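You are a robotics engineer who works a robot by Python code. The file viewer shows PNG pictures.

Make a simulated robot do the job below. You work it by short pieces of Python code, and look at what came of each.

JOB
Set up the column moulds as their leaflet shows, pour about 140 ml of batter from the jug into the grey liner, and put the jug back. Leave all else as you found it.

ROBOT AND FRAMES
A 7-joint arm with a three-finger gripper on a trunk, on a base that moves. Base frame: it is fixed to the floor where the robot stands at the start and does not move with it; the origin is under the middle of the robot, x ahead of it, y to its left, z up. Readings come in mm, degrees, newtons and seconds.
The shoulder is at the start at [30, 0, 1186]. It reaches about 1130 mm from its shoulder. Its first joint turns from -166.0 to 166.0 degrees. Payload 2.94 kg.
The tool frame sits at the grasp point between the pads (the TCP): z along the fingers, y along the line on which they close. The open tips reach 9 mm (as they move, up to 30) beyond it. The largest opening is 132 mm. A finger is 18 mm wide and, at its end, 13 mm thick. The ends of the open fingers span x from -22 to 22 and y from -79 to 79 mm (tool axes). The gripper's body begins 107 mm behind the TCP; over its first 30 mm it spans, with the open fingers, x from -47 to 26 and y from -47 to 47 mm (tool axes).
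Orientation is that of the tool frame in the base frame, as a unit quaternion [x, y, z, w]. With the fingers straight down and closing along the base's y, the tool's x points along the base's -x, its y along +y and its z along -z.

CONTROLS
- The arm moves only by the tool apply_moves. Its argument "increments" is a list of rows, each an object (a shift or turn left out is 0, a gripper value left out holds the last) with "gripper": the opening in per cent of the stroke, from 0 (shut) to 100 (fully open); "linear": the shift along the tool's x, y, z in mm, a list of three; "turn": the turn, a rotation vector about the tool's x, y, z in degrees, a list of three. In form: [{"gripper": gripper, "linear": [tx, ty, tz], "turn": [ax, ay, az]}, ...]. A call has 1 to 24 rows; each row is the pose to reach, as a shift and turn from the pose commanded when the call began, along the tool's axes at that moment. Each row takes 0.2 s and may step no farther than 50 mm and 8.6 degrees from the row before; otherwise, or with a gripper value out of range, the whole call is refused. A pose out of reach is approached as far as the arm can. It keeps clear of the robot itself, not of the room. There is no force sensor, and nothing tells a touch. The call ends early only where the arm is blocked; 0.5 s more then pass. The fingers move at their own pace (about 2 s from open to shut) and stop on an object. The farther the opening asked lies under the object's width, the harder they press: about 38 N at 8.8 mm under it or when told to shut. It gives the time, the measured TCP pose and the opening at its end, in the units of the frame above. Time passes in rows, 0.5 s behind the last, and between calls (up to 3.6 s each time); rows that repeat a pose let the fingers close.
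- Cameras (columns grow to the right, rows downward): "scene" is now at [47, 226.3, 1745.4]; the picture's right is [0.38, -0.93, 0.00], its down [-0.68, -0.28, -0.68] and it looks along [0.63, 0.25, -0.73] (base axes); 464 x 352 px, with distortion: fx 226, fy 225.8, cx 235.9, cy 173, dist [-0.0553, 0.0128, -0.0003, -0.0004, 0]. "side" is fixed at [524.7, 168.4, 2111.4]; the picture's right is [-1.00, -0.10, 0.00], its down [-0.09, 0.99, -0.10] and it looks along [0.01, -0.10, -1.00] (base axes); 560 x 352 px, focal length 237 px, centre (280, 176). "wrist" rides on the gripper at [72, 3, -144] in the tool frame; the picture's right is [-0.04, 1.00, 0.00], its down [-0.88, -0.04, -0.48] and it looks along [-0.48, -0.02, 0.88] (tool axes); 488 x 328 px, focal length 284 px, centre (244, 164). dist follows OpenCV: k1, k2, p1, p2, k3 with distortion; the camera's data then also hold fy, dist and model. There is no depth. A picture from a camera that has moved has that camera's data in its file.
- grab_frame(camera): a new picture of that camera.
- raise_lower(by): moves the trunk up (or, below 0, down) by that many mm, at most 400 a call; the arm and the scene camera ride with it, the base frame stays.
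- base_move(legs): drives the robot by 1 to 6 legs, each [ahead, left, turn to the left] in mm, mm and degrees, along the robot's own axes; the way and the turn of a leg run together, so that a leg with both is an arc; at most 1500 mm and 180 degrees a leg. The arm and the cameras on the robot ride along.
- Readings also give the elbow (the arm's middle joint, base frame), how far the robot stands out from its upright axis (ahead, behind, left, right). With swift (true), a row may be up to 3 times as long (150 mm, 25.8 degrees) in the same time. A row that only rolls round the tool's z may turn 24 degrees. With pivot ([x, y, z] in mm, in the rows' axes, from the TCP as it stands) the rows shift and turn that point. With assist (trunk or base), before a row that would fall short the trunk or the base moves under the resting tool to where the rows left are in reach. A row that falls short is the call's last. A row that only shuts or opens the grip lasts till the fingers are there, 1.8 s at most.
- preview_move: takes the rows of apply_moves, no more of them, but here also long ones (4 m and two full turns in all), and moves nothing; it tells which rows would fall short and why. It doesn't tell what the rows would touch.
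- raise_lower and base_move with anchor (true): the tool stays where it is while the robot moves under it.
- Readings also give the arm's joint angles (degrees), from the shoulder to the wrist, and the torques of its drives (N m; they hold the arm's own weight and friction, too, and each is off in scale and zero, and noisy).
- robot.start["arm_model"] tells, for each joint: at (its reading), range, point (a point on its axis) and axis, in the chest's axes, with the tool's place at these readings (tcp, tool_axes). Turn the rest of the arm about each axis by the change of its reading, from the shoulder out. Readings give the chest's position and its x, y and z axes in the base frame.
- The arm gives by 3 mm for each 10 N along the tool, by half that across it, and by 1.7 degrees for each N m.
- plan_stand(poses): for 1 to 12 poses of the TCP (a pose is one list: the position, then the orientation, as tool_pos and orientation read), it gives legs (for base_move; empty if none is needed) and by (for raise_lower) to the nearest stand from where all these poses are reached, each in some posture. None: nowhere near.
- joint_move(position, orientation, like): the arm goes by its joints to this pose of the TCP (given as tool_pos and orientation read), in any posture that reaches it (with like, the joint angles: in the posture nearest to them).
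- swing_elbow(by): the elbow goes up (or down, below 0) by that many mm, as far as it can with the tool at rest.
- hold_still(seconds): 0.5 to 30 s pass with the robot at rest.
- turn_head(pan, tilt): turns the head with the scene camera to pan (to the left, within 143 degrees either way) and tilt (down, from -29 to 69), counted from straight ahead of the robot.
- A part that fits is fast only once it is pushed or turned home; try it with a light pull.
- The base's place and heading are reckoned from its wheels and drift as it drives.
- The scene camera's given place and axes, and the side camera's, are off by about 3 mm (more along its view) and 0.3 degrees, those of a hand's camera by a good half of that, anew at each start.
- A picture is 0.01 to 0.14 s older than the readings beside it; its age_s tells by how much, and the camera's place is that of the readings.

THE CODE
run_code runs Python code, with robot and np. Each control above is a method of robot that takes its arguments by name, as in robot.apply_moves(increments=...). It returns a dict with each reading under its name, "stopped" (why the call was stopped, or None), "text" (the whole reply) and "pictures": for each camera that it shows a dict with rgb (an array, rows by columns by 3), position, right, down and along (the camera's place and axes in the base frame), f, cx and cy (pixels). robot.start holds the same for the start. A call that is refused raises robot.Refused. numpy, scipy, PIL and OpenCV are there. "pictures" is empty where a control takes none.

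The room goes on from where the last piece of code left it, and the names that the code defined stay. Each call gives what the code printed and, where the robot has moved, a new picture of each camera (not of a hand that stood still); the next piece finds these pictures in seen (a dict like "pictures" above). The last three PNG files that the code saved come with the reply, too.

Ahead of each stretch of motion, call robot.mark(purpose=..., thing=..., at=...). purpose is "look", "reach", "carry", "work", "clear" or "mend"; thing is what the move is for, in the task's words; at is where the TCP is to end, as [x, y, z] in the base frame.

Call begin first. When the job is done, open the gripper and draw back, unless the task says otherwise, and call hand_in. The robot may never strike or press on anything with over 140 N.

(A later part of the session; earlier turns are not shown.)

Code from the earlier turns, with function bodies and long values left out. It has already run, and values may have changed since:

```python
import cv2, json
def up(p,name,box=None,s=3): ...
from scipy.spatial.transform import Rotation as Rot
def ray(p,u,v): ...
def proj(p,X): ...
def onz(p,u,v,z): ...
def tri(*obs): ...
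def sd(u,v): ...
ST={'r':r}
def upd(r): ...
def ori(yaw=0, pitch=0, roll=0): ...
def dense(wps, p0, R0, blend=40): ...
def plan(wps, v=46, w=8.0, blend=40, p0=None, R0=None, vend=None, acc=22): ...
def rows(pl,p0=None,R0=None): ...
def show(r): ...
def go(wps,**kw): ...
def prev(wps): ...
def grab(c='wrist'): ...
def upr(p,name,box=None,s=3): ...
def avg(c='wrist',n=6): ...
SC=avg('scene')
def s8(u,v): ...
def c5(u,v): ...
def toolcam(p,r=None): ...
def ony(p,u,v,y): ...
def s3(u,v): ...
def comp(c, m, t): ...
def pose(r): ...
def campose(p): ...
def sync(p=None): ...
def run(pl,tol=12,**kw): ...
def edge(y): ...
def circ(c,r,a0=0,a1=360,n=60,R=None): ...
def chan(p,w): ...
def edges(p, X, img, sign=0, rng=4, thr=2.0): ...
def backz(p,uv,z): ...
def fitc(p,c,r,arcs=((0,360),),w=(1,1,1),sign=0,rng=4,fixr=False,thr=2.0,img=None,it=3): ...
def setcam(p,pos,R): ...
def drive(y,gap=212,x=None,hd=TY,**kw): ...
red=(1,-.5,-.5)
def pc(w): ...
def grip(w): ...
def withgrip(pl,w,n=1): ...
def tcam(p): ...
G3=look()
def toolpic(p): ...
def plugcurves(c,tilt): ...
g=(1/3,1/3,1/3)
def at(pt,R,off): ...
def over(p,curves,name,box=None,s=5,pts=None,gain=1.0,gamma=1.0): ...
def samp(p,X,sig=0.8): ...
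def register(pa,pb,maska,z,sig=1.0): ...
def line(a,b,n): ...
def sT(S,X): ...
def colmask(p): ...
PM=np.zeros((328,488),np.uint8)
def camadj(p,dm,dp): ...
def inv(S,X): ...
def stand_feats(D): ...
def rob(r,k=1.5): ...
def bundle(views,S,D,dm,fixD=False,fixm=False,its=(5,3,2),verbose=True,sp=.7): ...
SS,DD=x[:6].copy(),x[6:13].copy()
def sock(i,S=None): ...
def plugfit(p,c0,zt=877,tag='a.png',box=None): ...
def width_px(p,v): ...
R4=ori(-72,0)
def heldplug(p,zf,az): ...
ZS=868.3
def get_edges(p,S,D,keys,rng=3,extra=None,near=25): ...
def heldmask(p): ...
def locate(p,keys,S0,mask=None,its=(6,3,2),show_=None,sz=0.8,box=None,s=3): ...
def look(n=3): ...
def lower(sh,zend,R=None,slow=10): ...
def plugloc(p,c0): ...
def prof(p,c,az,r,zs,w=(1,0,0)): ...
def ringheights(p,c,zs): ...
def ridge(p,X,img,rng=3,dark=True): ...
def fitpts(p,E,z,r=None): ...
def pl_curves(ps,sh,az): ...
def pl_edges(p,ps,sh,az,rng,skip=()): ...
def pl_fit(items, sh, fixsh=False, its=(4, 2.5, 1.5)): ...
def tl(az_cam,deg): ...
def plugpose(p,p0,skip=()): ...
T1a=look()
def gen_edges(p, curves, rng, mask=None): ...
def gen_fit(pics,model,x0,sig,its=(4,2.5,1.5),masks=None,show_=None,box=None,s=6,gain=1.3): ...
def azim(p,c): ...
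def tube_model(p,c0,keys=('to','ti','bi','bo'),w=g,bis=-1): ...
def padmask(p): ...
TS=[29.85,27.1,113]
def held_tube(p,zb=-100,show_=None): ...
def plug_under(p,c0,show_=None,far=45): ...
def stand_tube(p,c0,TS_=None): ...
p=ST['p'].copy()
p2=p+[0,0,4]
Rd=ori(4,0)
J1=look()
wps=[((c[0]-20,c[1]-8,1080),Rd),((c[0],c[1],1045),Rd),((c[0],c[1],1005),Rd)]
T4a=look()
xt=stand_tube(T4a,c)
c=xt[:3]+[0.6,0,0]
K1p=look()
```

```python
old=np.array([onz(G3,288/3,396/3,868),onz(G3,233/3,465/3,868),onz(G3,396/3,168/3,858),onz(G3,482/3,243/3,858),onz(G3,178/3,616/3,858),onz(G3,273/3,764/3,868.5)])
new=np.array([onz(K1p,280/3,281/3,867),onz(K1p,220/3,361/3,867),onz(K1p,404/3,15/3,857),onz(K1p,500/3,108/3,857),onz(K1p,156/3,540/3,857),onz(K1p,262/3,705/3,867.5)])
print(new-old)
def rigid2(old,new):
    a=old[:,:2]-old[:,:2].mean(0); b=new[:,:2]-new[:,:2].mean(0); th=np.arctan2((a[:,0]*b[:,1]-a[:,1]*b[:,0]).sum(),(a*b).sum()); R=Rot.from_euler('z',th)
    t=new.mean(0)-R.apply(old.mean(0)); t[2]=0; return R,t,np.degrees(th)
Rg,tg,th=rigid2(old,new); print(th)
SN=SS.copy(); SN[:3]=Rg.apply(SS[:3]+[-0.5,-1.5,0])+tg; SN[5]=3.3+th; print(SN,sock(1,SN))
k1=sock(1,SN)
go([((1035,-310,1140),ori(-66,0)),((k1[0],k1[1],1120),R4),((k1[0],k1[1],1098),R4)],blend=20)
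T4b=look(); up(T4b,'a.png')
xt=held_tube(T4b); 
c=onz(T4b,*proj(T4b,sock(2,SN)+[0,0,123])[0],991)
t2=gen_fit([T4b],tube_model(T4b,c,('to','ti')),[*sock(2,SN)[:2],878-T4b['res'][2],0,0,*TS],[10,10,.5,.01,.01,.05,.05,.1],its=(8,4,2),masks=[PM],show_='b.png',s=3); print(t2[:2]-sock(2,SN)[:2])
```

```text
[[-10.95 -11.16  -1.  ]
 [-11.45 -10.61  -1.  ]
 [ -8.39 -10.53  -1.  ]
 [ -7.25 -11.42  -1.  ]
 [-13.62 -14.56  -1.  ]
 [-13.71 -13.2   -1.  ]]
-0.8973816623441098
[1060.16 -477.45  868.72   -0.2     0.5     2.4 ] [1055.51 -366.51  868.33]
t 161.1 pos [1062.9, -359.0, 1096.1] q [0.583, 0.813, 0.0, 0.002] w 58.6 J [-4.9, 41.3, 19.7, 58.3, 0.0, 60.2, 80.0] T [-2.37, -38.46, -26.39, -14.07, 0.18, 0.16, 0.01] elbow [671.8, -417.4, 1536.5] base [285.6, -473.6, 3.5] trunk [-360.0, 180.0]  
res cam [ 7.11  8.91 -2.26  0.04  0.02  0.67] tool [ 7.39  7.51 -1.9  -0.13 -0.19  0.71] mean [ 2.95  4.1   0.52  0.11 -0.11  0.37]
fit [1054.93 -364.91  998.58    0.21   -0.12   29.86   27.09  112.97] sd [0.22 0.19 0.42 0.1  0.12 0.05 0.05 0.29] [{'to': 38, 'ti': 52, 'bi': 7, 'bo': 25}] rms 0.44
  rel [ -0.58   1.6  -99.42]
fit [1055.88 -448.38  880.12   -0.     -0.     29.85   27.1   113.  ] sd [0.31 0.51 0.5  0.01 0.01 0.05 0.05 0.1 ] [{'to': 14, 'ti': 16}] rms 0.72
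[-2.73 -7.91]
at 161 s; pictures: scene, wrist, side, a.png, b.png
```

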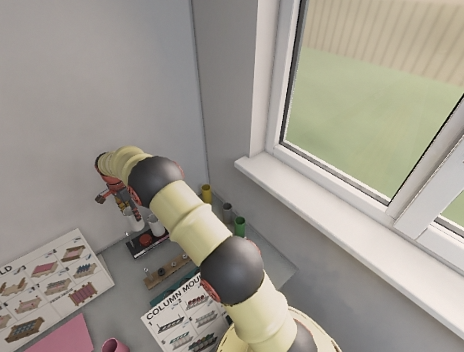

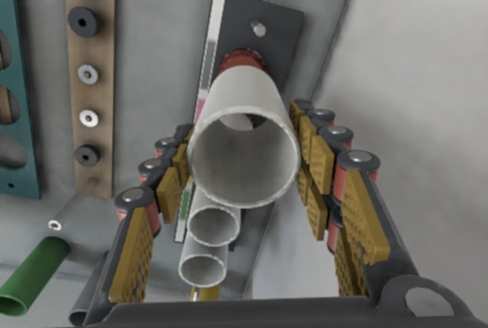

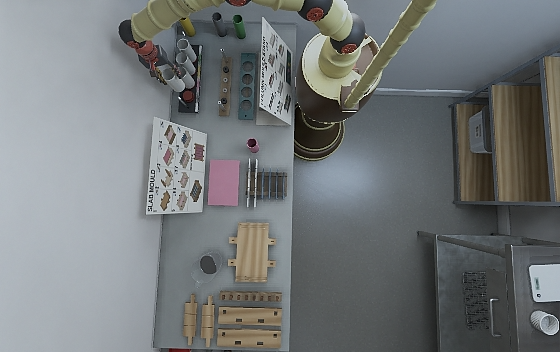

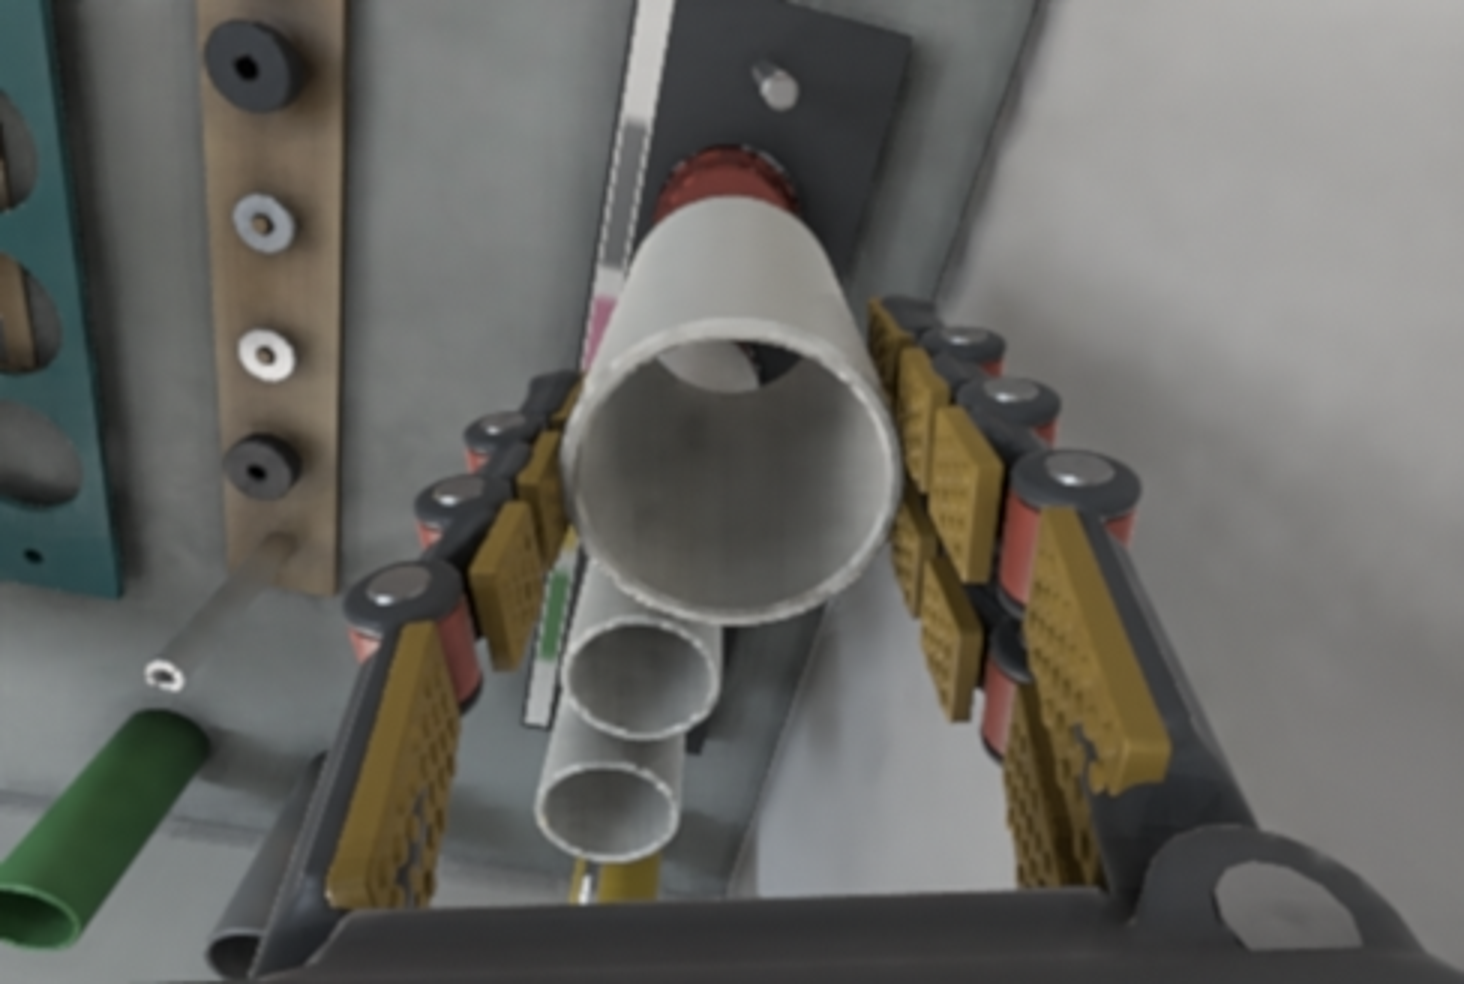

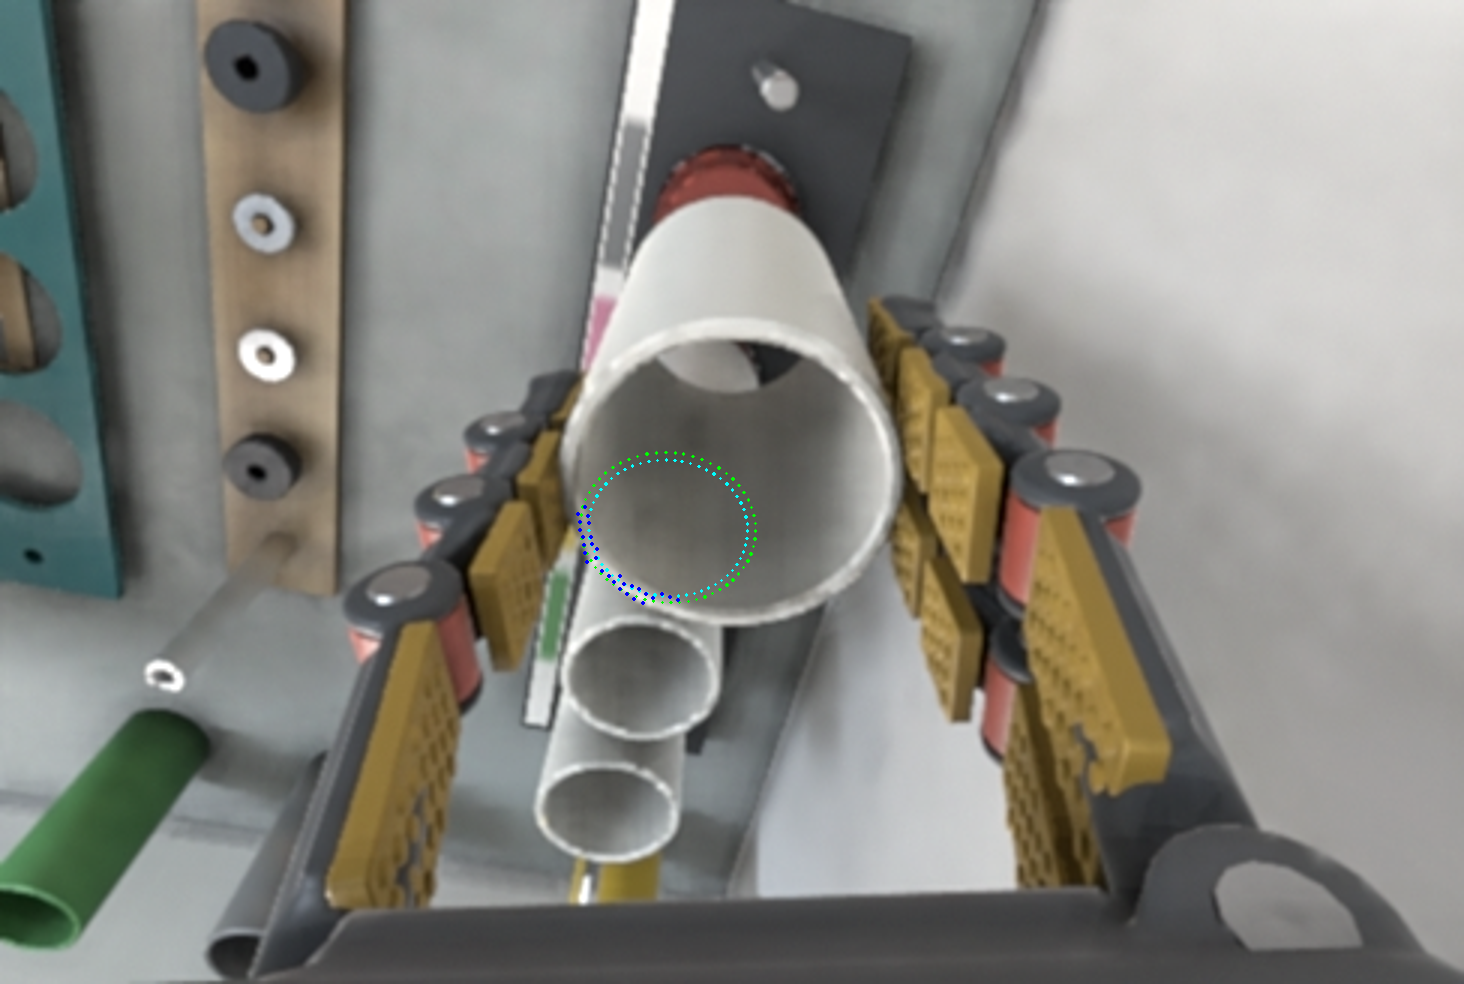

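```python
TM=np.zeros((328,488),np.uint8); cv2.fillPoly(TM,[np.array([(222,62),(270,62),(305,140),(300,200),(245,300),(178,300),(190,190),(183,140),(200,95)])],1)
SN2=locate(T4b,['lab_in','lab_out','lab_R','back','endL'],SN,TM,show_='a.png',box=(150,0,330,260),s=5)
k1=sock(1,SN2); print(k1)
az=azim(T4b,k1); zt=ZS-T4b['res'][2]
pf=gen_fit([T4b],lambda x,i:{'f':(circ([x[0],x[1],zt+10],29.9,az-65,az+65,25),red,+1,2)},k1[:2],[5,5],its=(5,3,1.5))
```

```text
stand [1059.14 -477.36  870.61   -0.15    0.49    2.37] {'lab_in': 32, 'lab_out': 33, 'lab_R': 8, 'back': 6, 'endL': 6} rms 0.19
[1054.56 -366.42  870.33]
fit [1053.68 -366.77] sd [0.31 0.24] [{'f': 25}] rms 0.29
at 161 s; pictures: a.png
```

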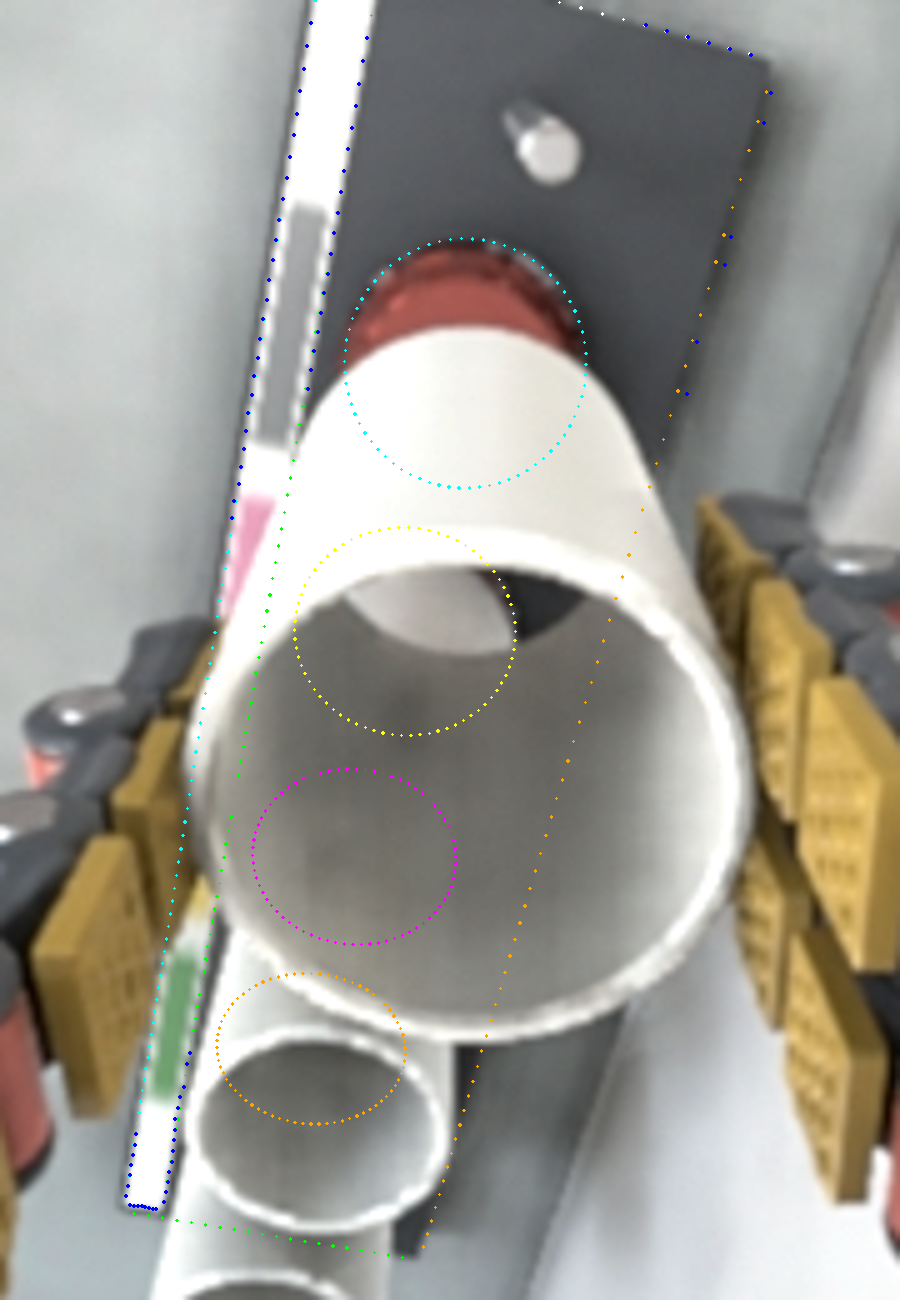

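```python
go([((1054.5,-368.2,1003),R4)],acc=14)
T4c=look(); xt=held_tube(T4c,show_='a.png'); pu=plug_under(T4c,np.array([1053.8,-366.8,870]),show_='b.png'); print('shift',pu-xt[:2])
```

```text
t 162.6 pos [1058.7, -361.1, 1002.3] q [0.583, 0.812, 0.002, -0.001] w 58.6 J [-4.7, 46.4, 22.7, 57.7, 0.4, 52.6, 79.6] T [-3.38, -39.25, -25.65, -12.68, 0.07, 0.22, 0.03] elbow [699.5, -415.8, 1492.0] base [285.6, -473.6, 3.5] trunk [-360.0, 180.0]  
res cam [ 6.15  7.13 -1.71  0.35 -0.01  0.57] tool [ 4.2   7.1  -0.7   0.25 -0.04  0.64] mean [ 3.24  4.53 -0.11  0.16 -0.09  0.41]
fit [1053.72 -366.76  903.7     0.22    0.03   29.87   27.1   112.88] sd [0.19 0.17 0.41 0.09 0.11 0.05 0.05 0.28] [{'to': 40, 'ti': 53, 'bi': 23, 'bo': 25}] rms 0.38
  rel [ -0.78   1.44 -99.3 ]
fit [1055.22 -369.04] sd [0.39 0.22] [{'f': 24}] rms 0.54
fit [1056.39 -368.57] sd [0.46 0.26] [{'t': 20}] rms 0.43
fit [1055.91 -368.9 ] sd [0.31 0.17] [{'f': 21, 't': 20}] rms 0.55
shift [ 2.19 -2.14]
at 163 s; pictures: scene, wrist, side, a.png, b.png
```

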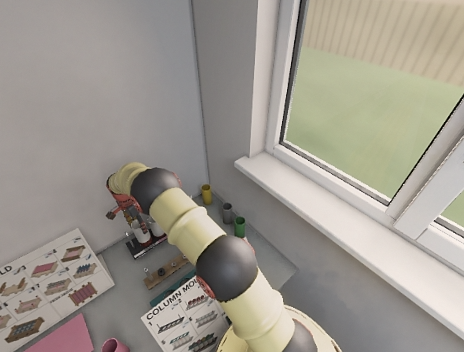

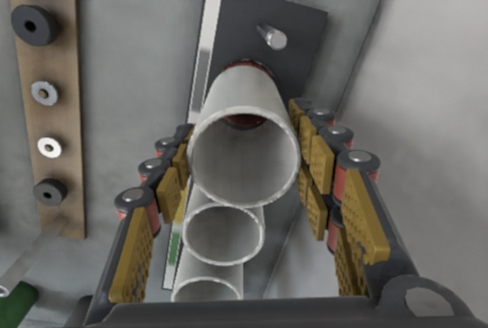

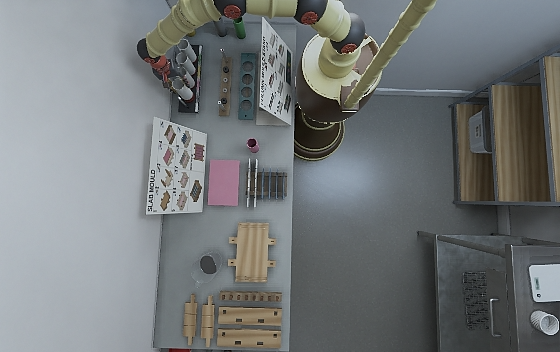

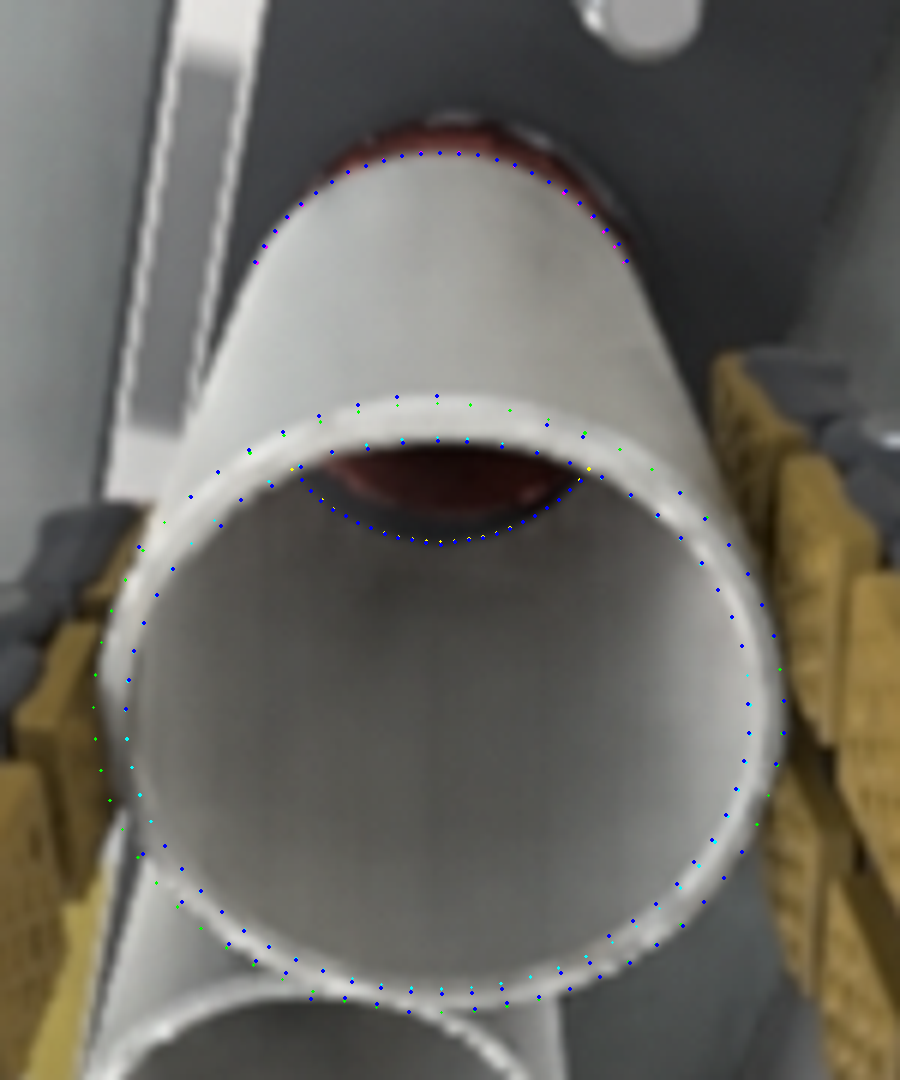

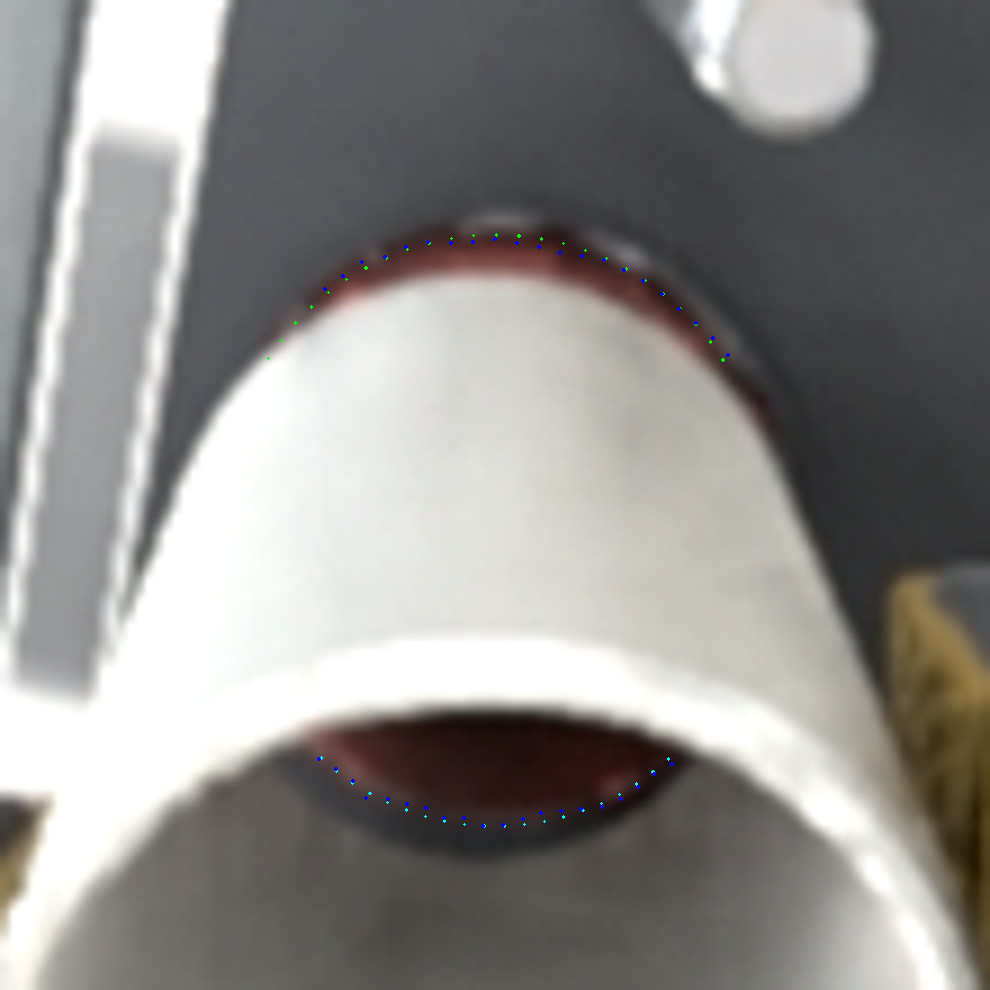

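```python
run(lower((1.8,-2.0),974.3))
T4d=look(); print('true z',T4d['tp'][2]+T4d['res'][2]); over(T4d,[],'a.png',(160,0,340,280),5,gain=1.3)
xt=held_tube(T4d)
for nm,uv,z in [('nutL',(248,66),880),('washL',(264,222),868),('washR',(267,355),868),('nutR',(257,470),880),('spR',(165,676),955)]: print(nm,onz(T4b,uv[0]/3,uv[1]/3,z))
print('spL',onz(K1p,320/3,136/3,955))
print(tri((T4b,248/3,66/3),(K1p,340/3,195/3)),tri((T4b,257/3,470/3),(K1p,156/3,435/3)),tri((T4b,264/3,222/3),(K1p,280/3,281/3)),tri((T4b,165/3,676/3),(K1p,0/3,583/3)))
print('spL old',tri((G3,321/3,305/3),(T1a,1009/3,760/3)))
```

```text
t 163.9 pos [1063.6, -363.3, 977.5] q [0.584, 0.812, 0.001, -0.004] w 58.6 J [-4.3, 49.6, 22.4, 55.7, 0.7, 52.3, 79.1] T [-0.68, -35.55, -23.83, -12.69, -0.55, -1.04, 0.02] elbow [710.1, -419.0, 1468.9] base [285.5, -473.5, 3.5] trunk [-360.0, 180.0]  
res cam [8.13 7.28 3.19 0.49 0.38 0.54] tool [7.3  6.9  3.2  0.36 0.3  0.55] mean [ 4.38  5.15  0.69  0.18 -0.05  0.46]
true z 977.4945464497341
fit [1055.32 -368.13  874.66    0.71    0.2    29.86   27.09  112.98] sd [0.24 0.18 0.42 0.1  0.13 0.05 0.05 0.3 ] [{'to': 41, 'ti': 53, 'bo': 25}] rms 0.41
  rel [ -0.98   2.07 -99.64]
nutL [ 862.33 -358.6   880.  ]
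washL [ 863.55 -420.47  868.  ]
washR [ 865.82 -481.46  868.  ]
nutR [ 867.69 -536.17  880.  ]
spR [ 865.32 -601.44  955.  ]
spL [ 858.62 -313.44  955.  ]
(array([ 862.56, -358.4 ,  880.04]), [0.3, 0.3]) (array([ 868.04, -535.66,  880.2 ]), [0.4, 0.4]) (array([ 864.82, -419.54,  870.53]), [0.1, 0.1]) (array([ 871.29, -590.69,  963.69]), [1.1, 1.1])
spL old (array([ 868.38, -301.28,  960.66]), [0.1, 0.1])
at 164 s; pictures: scene, wrist, side, a.png
```

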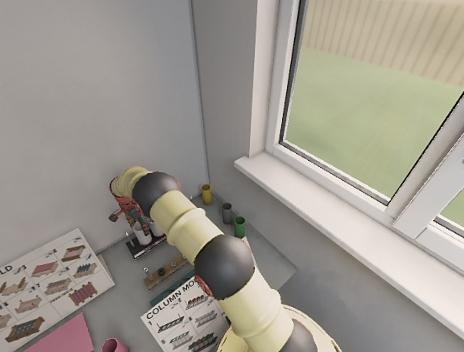

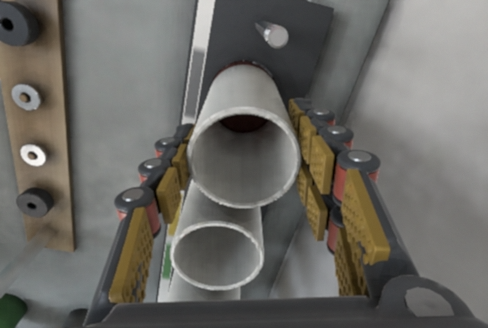

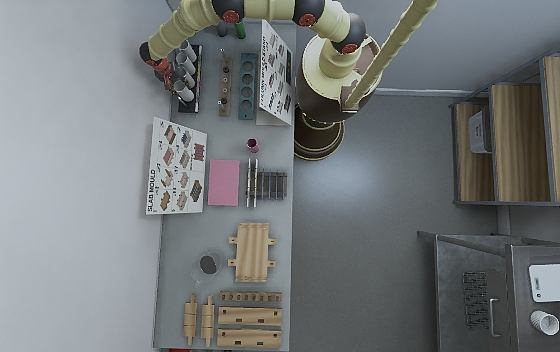

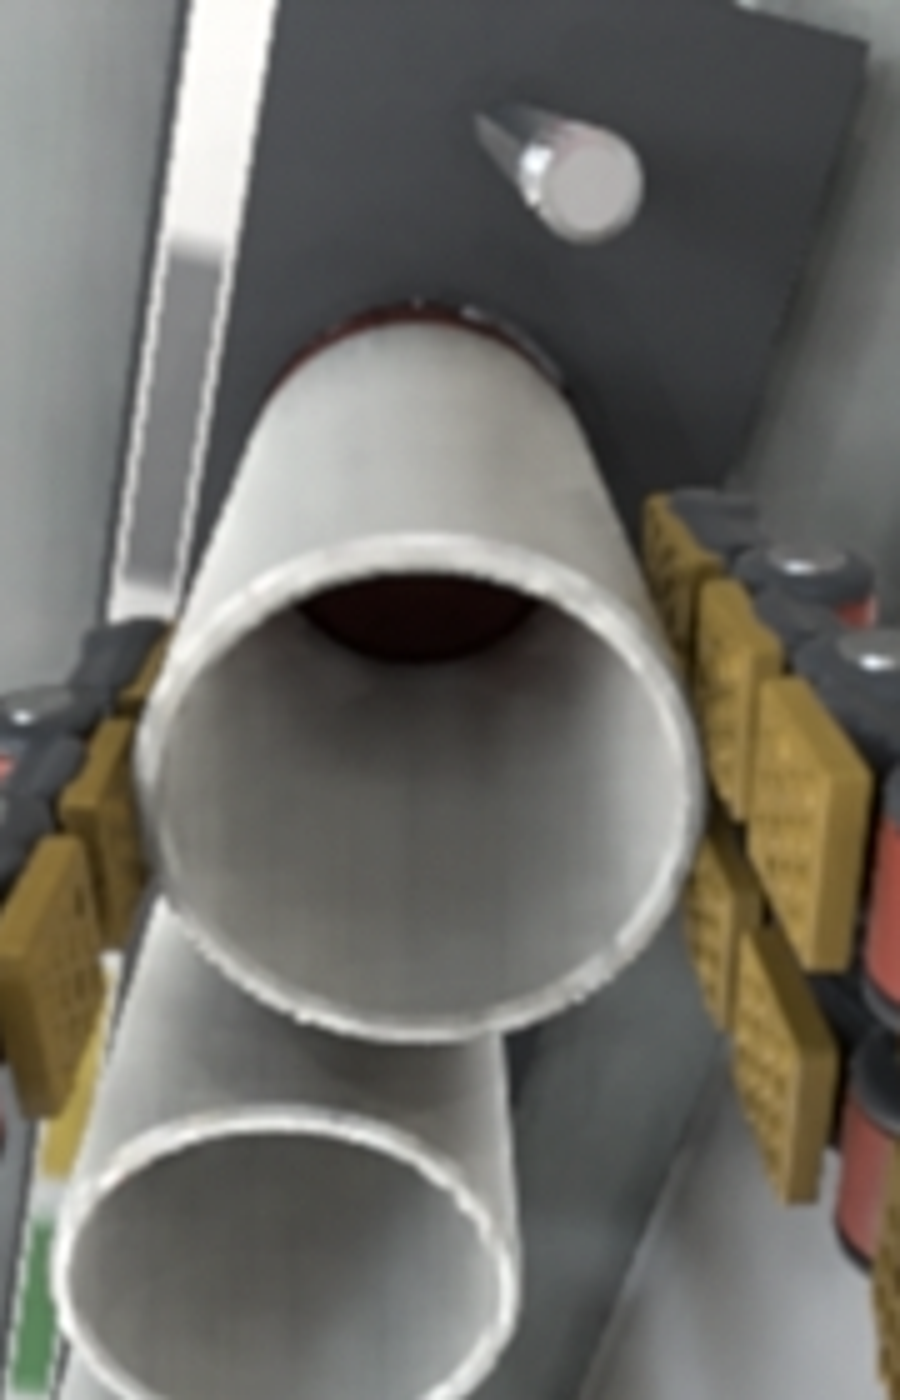

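```python
robot.mark(purpose="clear", thing="white tube 4", at=[1056,-370,1050])
p=ST['p'].copy(); p2=p+[-0.5,0.3,4]
run([(p2,R4,None),(p2,R4,pc(78))])
robot.mark(purpose="reach", thing="left spacer", at=[858,-312,960])
Rs=ori(-74,0)
go([((p[0],p[1],1060),R4,pc(78)),((960,-335,1055),Rs,pc(44)),((858,-312,1045),Rs,pc(40)),((858,-312,1005),Rs,pc(40))],blend=25)
P1a=look(); up(P1a,'a.png'); over(P1a,[],'b.png',(190,40,300,170),8)
```

```text
t 165.0 pos [1064.0, -363.7, 977.7] q [0.585, 0.811, 0.0, -0.001] w 77.9 J [-4.5, 49.0, 22.7, 56.2, 0.1, 51.7, 79.7] T [-3.13, -39.66, -24.95, -12.92, -0.04, 0.06, 0.09] elbow [707.2, -418.3, 1474.7] base [285.6, -473.6, 3.5] trunk [-360.0, 180.0]  
t 167.2 pos [863.6, -306.9, 1003.9] q [0.596, 0.803, 0.0, 0.002] w 39.8 J [-13.1, 21.2, 36.4, 87.3, -0.2, 34.8, 90.3] T [-4.19, -28.34, -21.99, -10.78, 0.17, 0.18, -0.04] elbow [599.3, -387.7, 1589.4] base [285.6, -473.6, 3.5] trunk [-360.0, 180.0]  
res cam [ 6.    4.86 -1.18 -0.07 -0.13  0.68] tool [ 5.6   5.1  -1.1  -0.14 -0.18  0.83] mean [ 4.93  5.52  0.55  0.16 -0.02  0.55]
at 167 s; pictures: scene, wrist, side, a.png, b.png
```

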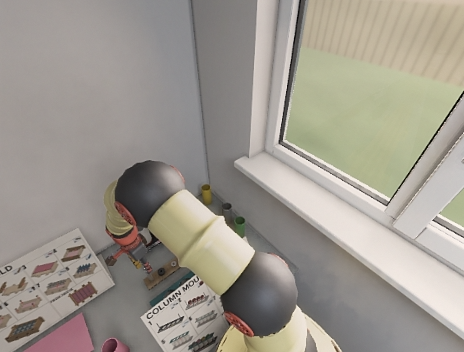

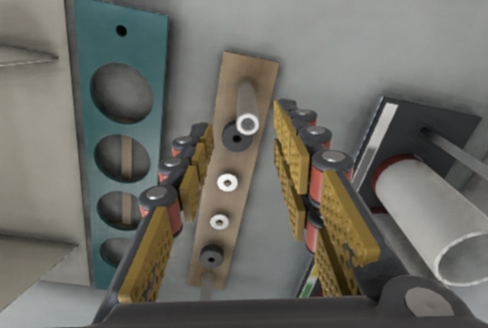

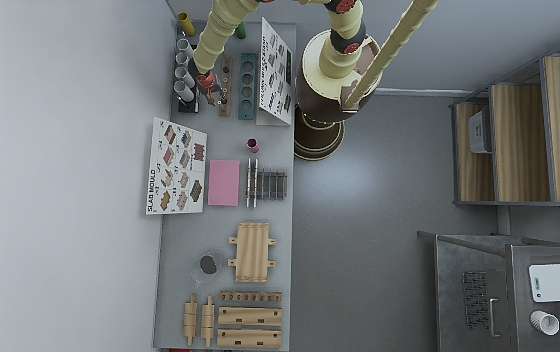

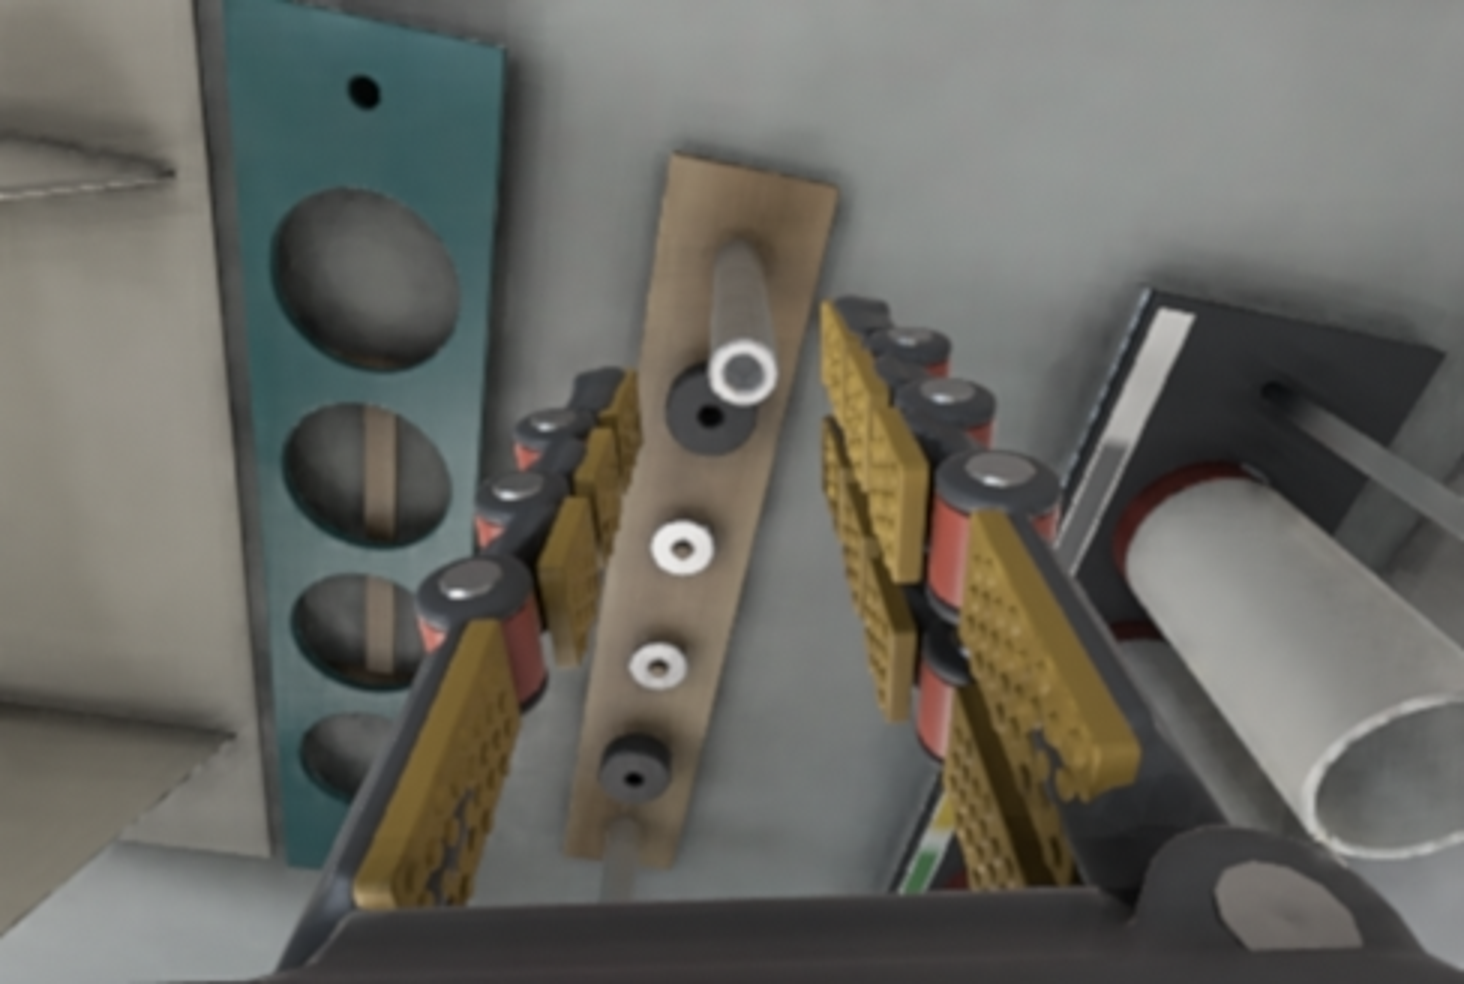

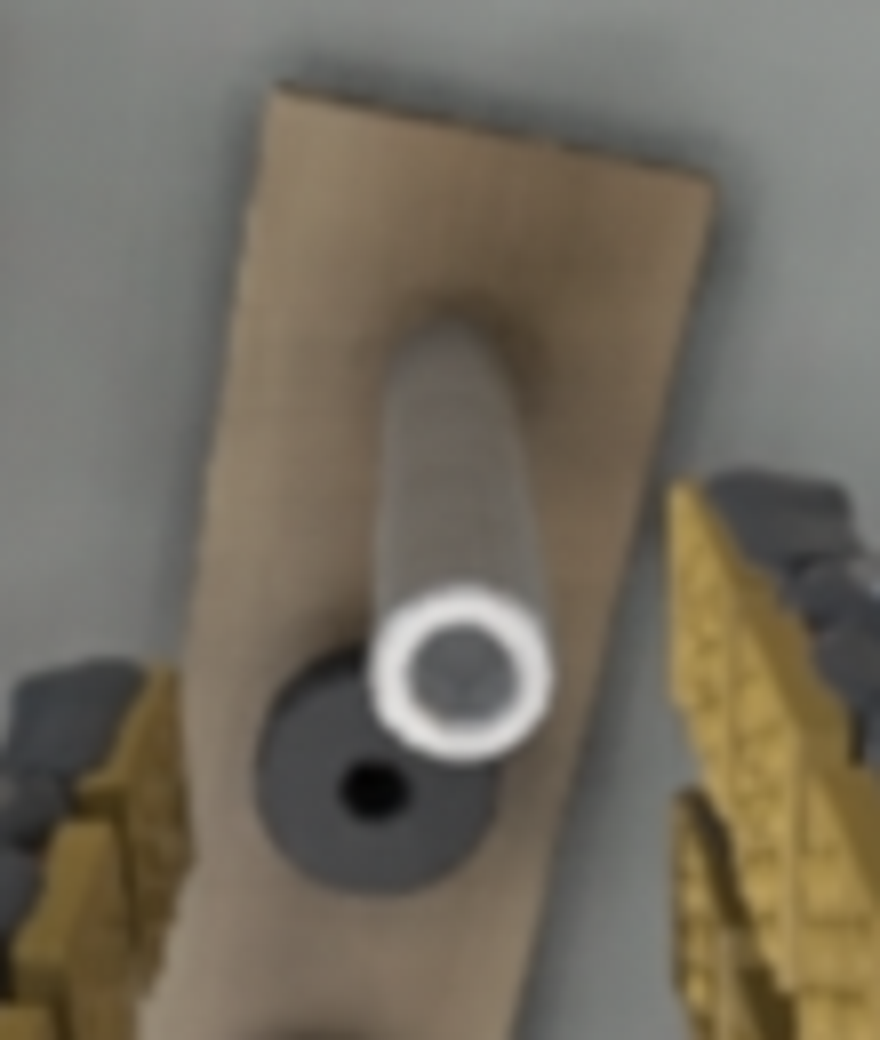

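```python
print(tri((P1a,190+462/8,40+676/8),(K1p,320/3,136/3)))
print('holder corner',tri((P1a,837/3,187/3),(K1p,500/3,108/3)),tri((P1a,673/3,154/3),(K1p,404/3,15/3)))
print('nut',tri((P1a,190+376/8,40+790/8),(K1p,340/3,195/3),(T4b,248/3,66/3)))
def ring_model(w=g,so=+1,si=-1):
    return lambda x,i:{'o':(circ(x[:3],x[3],0,350,36),w,so,3),'i':(circ(x[:3],x[4],0,345,24),w,si,3)}
c=onz(P1a,190+462/8,40+676/8,963)
xs=gen_fit([P1a],ring_model(),[*c,8,4.7],[5,5,.05,2,2],its=(3,2,1.5),show_='a.png',box=(225,70,275,145),s=12)
print('foot',onz(P1a,190+450/8,40+318/8,858), 'plate hole',tri((P1a,365/3,92/3),(SC,1002/5,100+486/5))[0])
T=tcam(P1a)
print('single tip',ony(T,190+170/8,40+666/8,-19.9),'pair tip',ony(T,190+672/8,40+482/8,19.9))
```

```text
(array([ 860.35, -310.22,  962.55]), [0.2, 0.2])
holder corner (array([ 886.22, -279.37,  853.33]), [0.7, 0.7]) (array([ 831.29, -281.94,  852.89]), [0.5, 0.5])
nut (array([ 862.01, -358.61,  878.52]), [0.5, 0.5, 0.4])
fit [ 860.21 -309.88  963.      7.83    4.7 ] sd [0.1  0.1  0.05 0.09 0.12] [{'o': 36, 'i': 24}] rms 0.16
foot [ 858.09 -301.89  858.  ] plate hole [ 743.77 -270.86  871.21]
single tip [ 10.19 -19.9   23.47] pair tip [20.59 19.9  32.13]
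at 167 s; pictures: a.png
```

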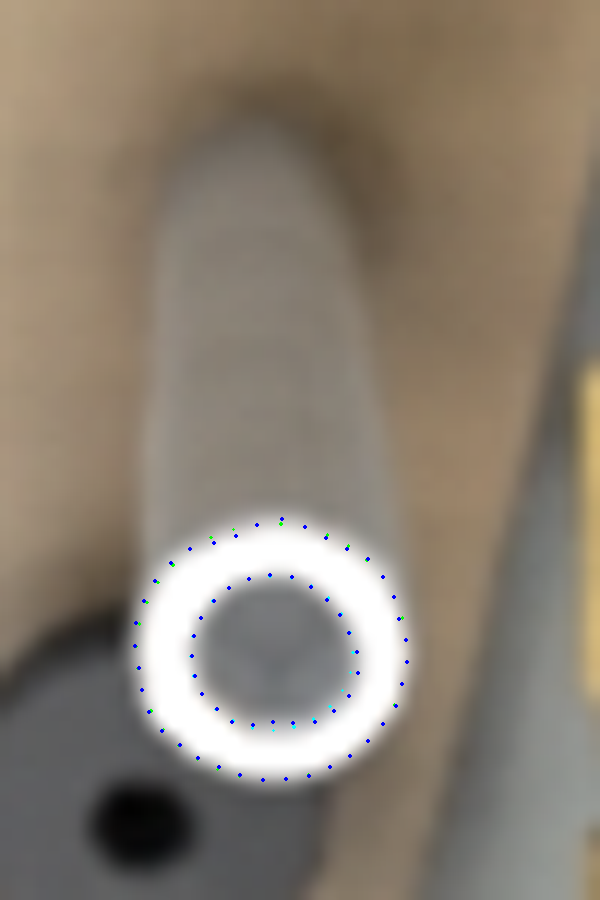

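```python
run(withgrip(plan([((860.7,-309.9,985),Rs),((860.7,-309.9,957),Rs)],acc=12,blend=8),6))
P1b=look(); over(P1b,[],'a.png',(190,40,300,200),7)
print(ST['r']['gripper_width'])
```

```text
t 169.7 pos [868.0, -304.4, 955.1] q [0.597, 0.802, 0.001, 0.0] w 14.5 J [-13.1, 25.9, 37.9, 84.7, 0.2, 31.0, 90.0] T [-2.97, -30.08, -21.6, -10.21, 0.11, 0.17, 0.02] elbow [621.8, -382.1, 1557.5] base [285.6, -473.6, 3.5] trunk [-360.0, 180.0]  
res cam [ 7.29  5.47 -1.63  0.13 -0.09  0.69] tool [ 7.3   5.5  -1.9   0.09 -0.07  0.67] mean [ 5.59  5.82 -0.24  0.16 -0.03  0.62]
14.5
at 170 s; pictures: scene, wrist, side, a.png
```

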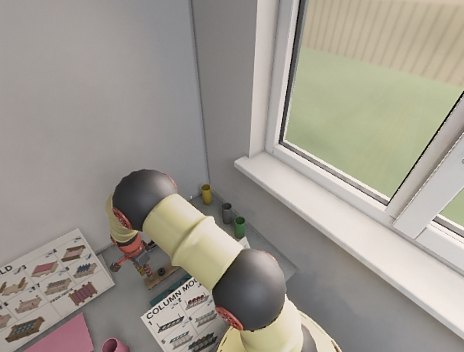

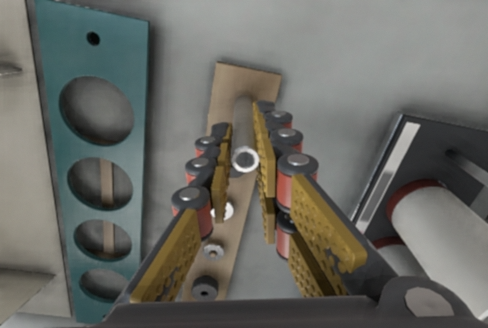

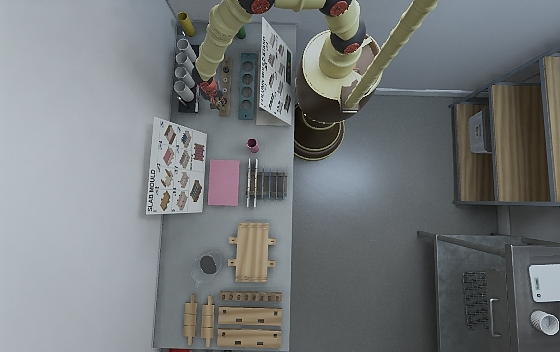

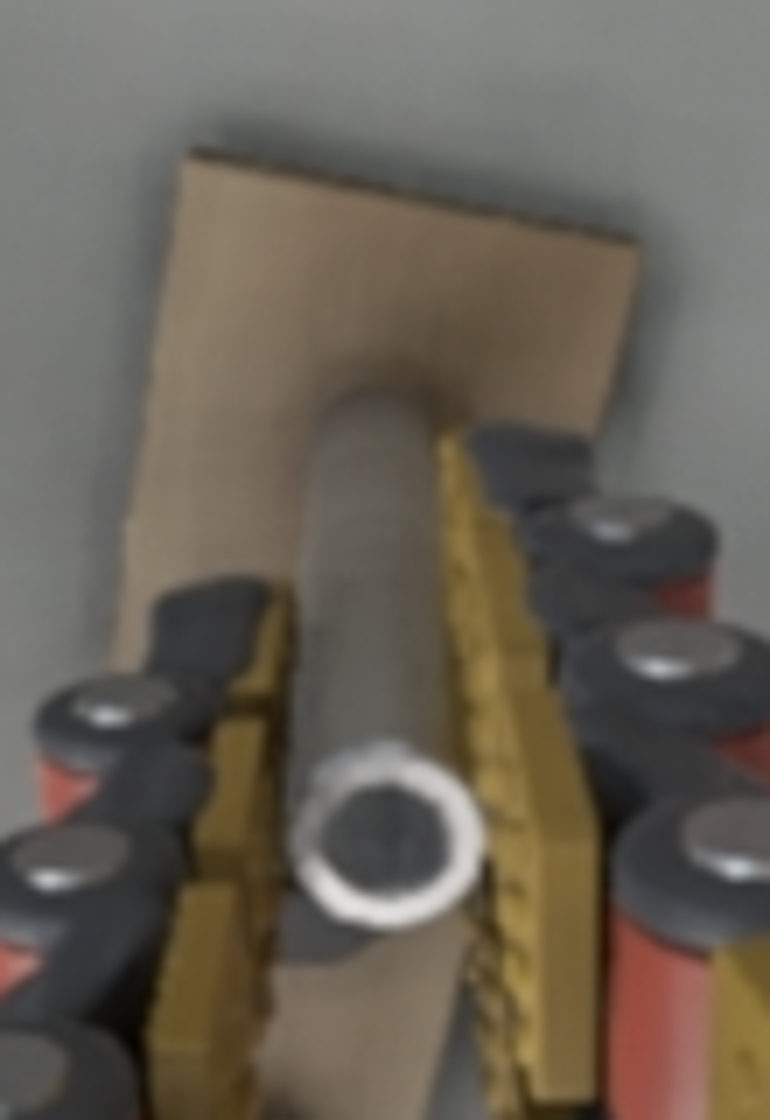

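```python
def rodpos(i,S): return sT(S,np.array([0,171.0*i,0]))
print(rodpos(1,SN2),onz(T4c,277,41,1001.5),onz(T4b,260,30.3,1002))
rl=np.array([1052.8,-307.5,0])
robot.mark(purpose="carry", thing="left spacer onto the left rod", at=[1053,-307,973])
p=ST['p'].copy()
go([((p[0],p[1],1075),Rs),((960,-308,1160),Rs),((rl[0],rl[1],1162),Rs)],blend=35,acc=14)
P1c=look(5); over(P1c,[],'a.png',(190,20,300,200),7,gain=1.5)
```

```text
[1052.08 -306.51  870.17] [1053.91 -307.66 1001.5 ] [1051.98 -307.56 1002.  ]
t 172.1 pos [1061.7, -299.5, 1162.0] q [0.597, 0.802, 0.001, 0.0] w 14.1 J [-9.2, 40.3, 16.4, 55.5, 0.1, 67.3, 86.2] T [-3.41, -39.16, -25.87, -14.66, 0.02, 0.3, 0.13] elbow [663.0, -392.4, 1555.5] base [285.6, -473.6, 3.5] trunk [-360.0, 180.0]  
res cam [ 7.44  7.27  0.65  0.21 -0.03  0.69] tool [ 8.9   8.    0.    0.09 -0.07  0.67] mean [ 6.18  6.41 -0.17  0.15 -0.02  0.65]
at 172 s; pictures: scene, wrist, side, a.png
```

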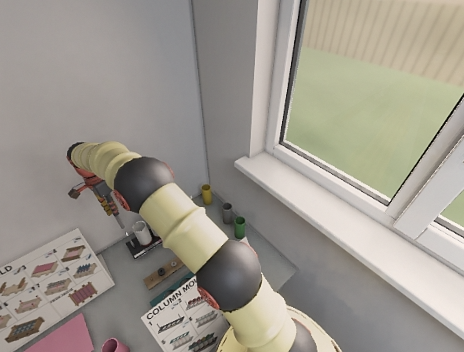

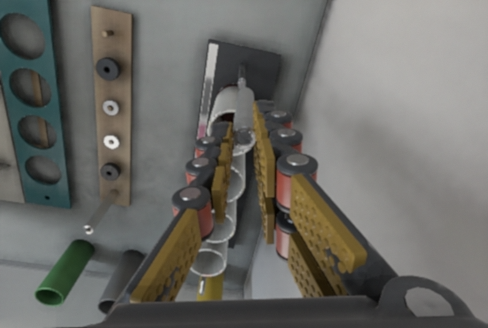

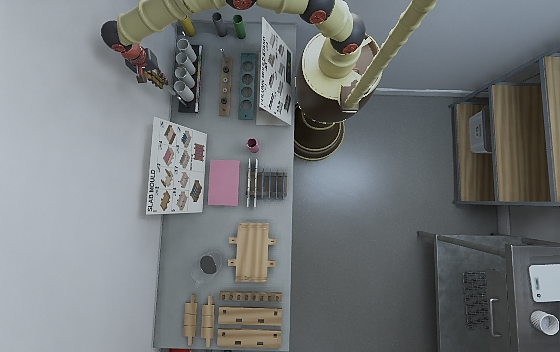

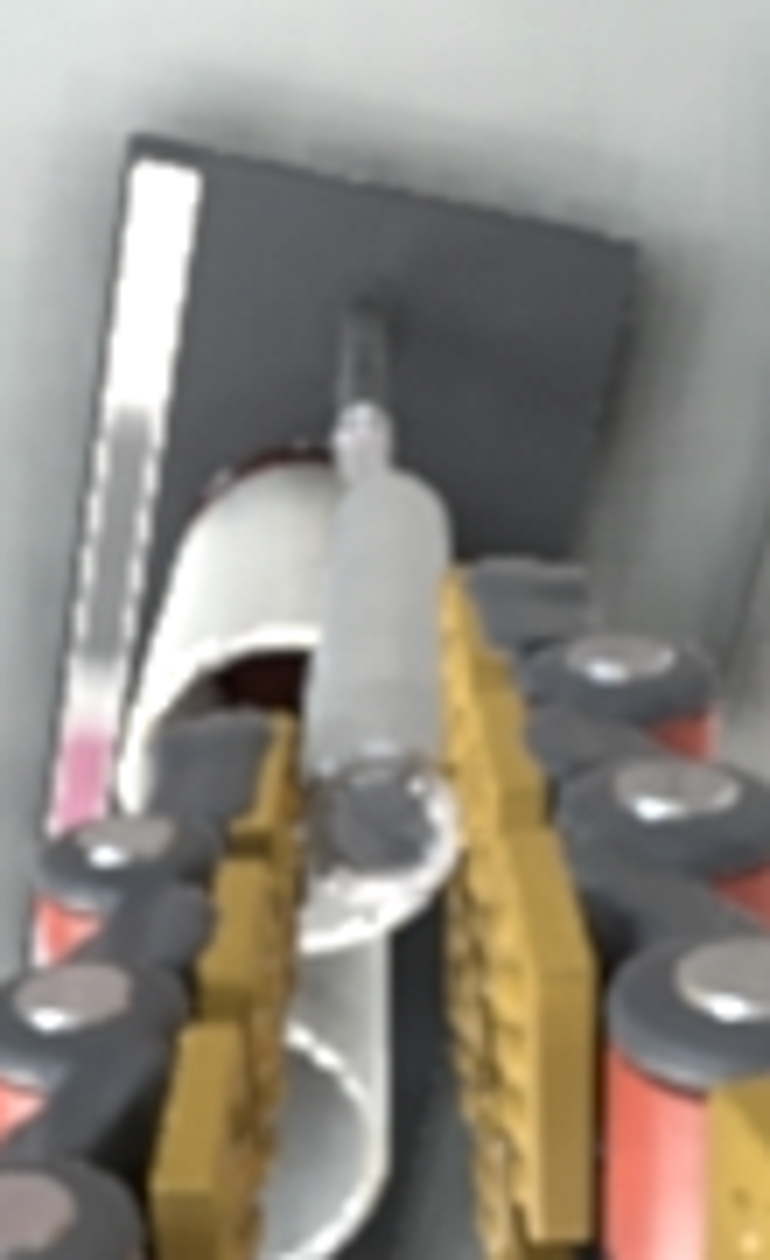

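```python
P1d=look(12)
print(np.abs(P1d['rgb'][60:150,225:265].astype(float)-P1c['rgb'][60:150,225:265]).mean())
v_=rl+[0,0,1001]; b_=ST['p']+[0,0,-131]; t_=ST['p']+[0,0,-23]
over(P1d,[],'a.png',(222,55,272,155),14,gain=1.5)
over(P1d,[circ(v_,4,n=24),circ(b_,7.9,n=36),circ(t_,7.9,n=36)],'b.png',(222,55,272,155),14,gain=1.5)
over(P1d,[],'c.png',(80,0,150,130),8,gain=1.5)
```

```text
res cam [ 7.44  7.27  0.65  0.21 -0.03  0.69] tool [ 8.9   8.    0.    0.09 -0.07  0.67] mean [ 6.85  6.67 -0.2   0.15 -0.01  0.68]
0.43416666666666665
at 172 s; pictures: a.png, b.png, c.png
```

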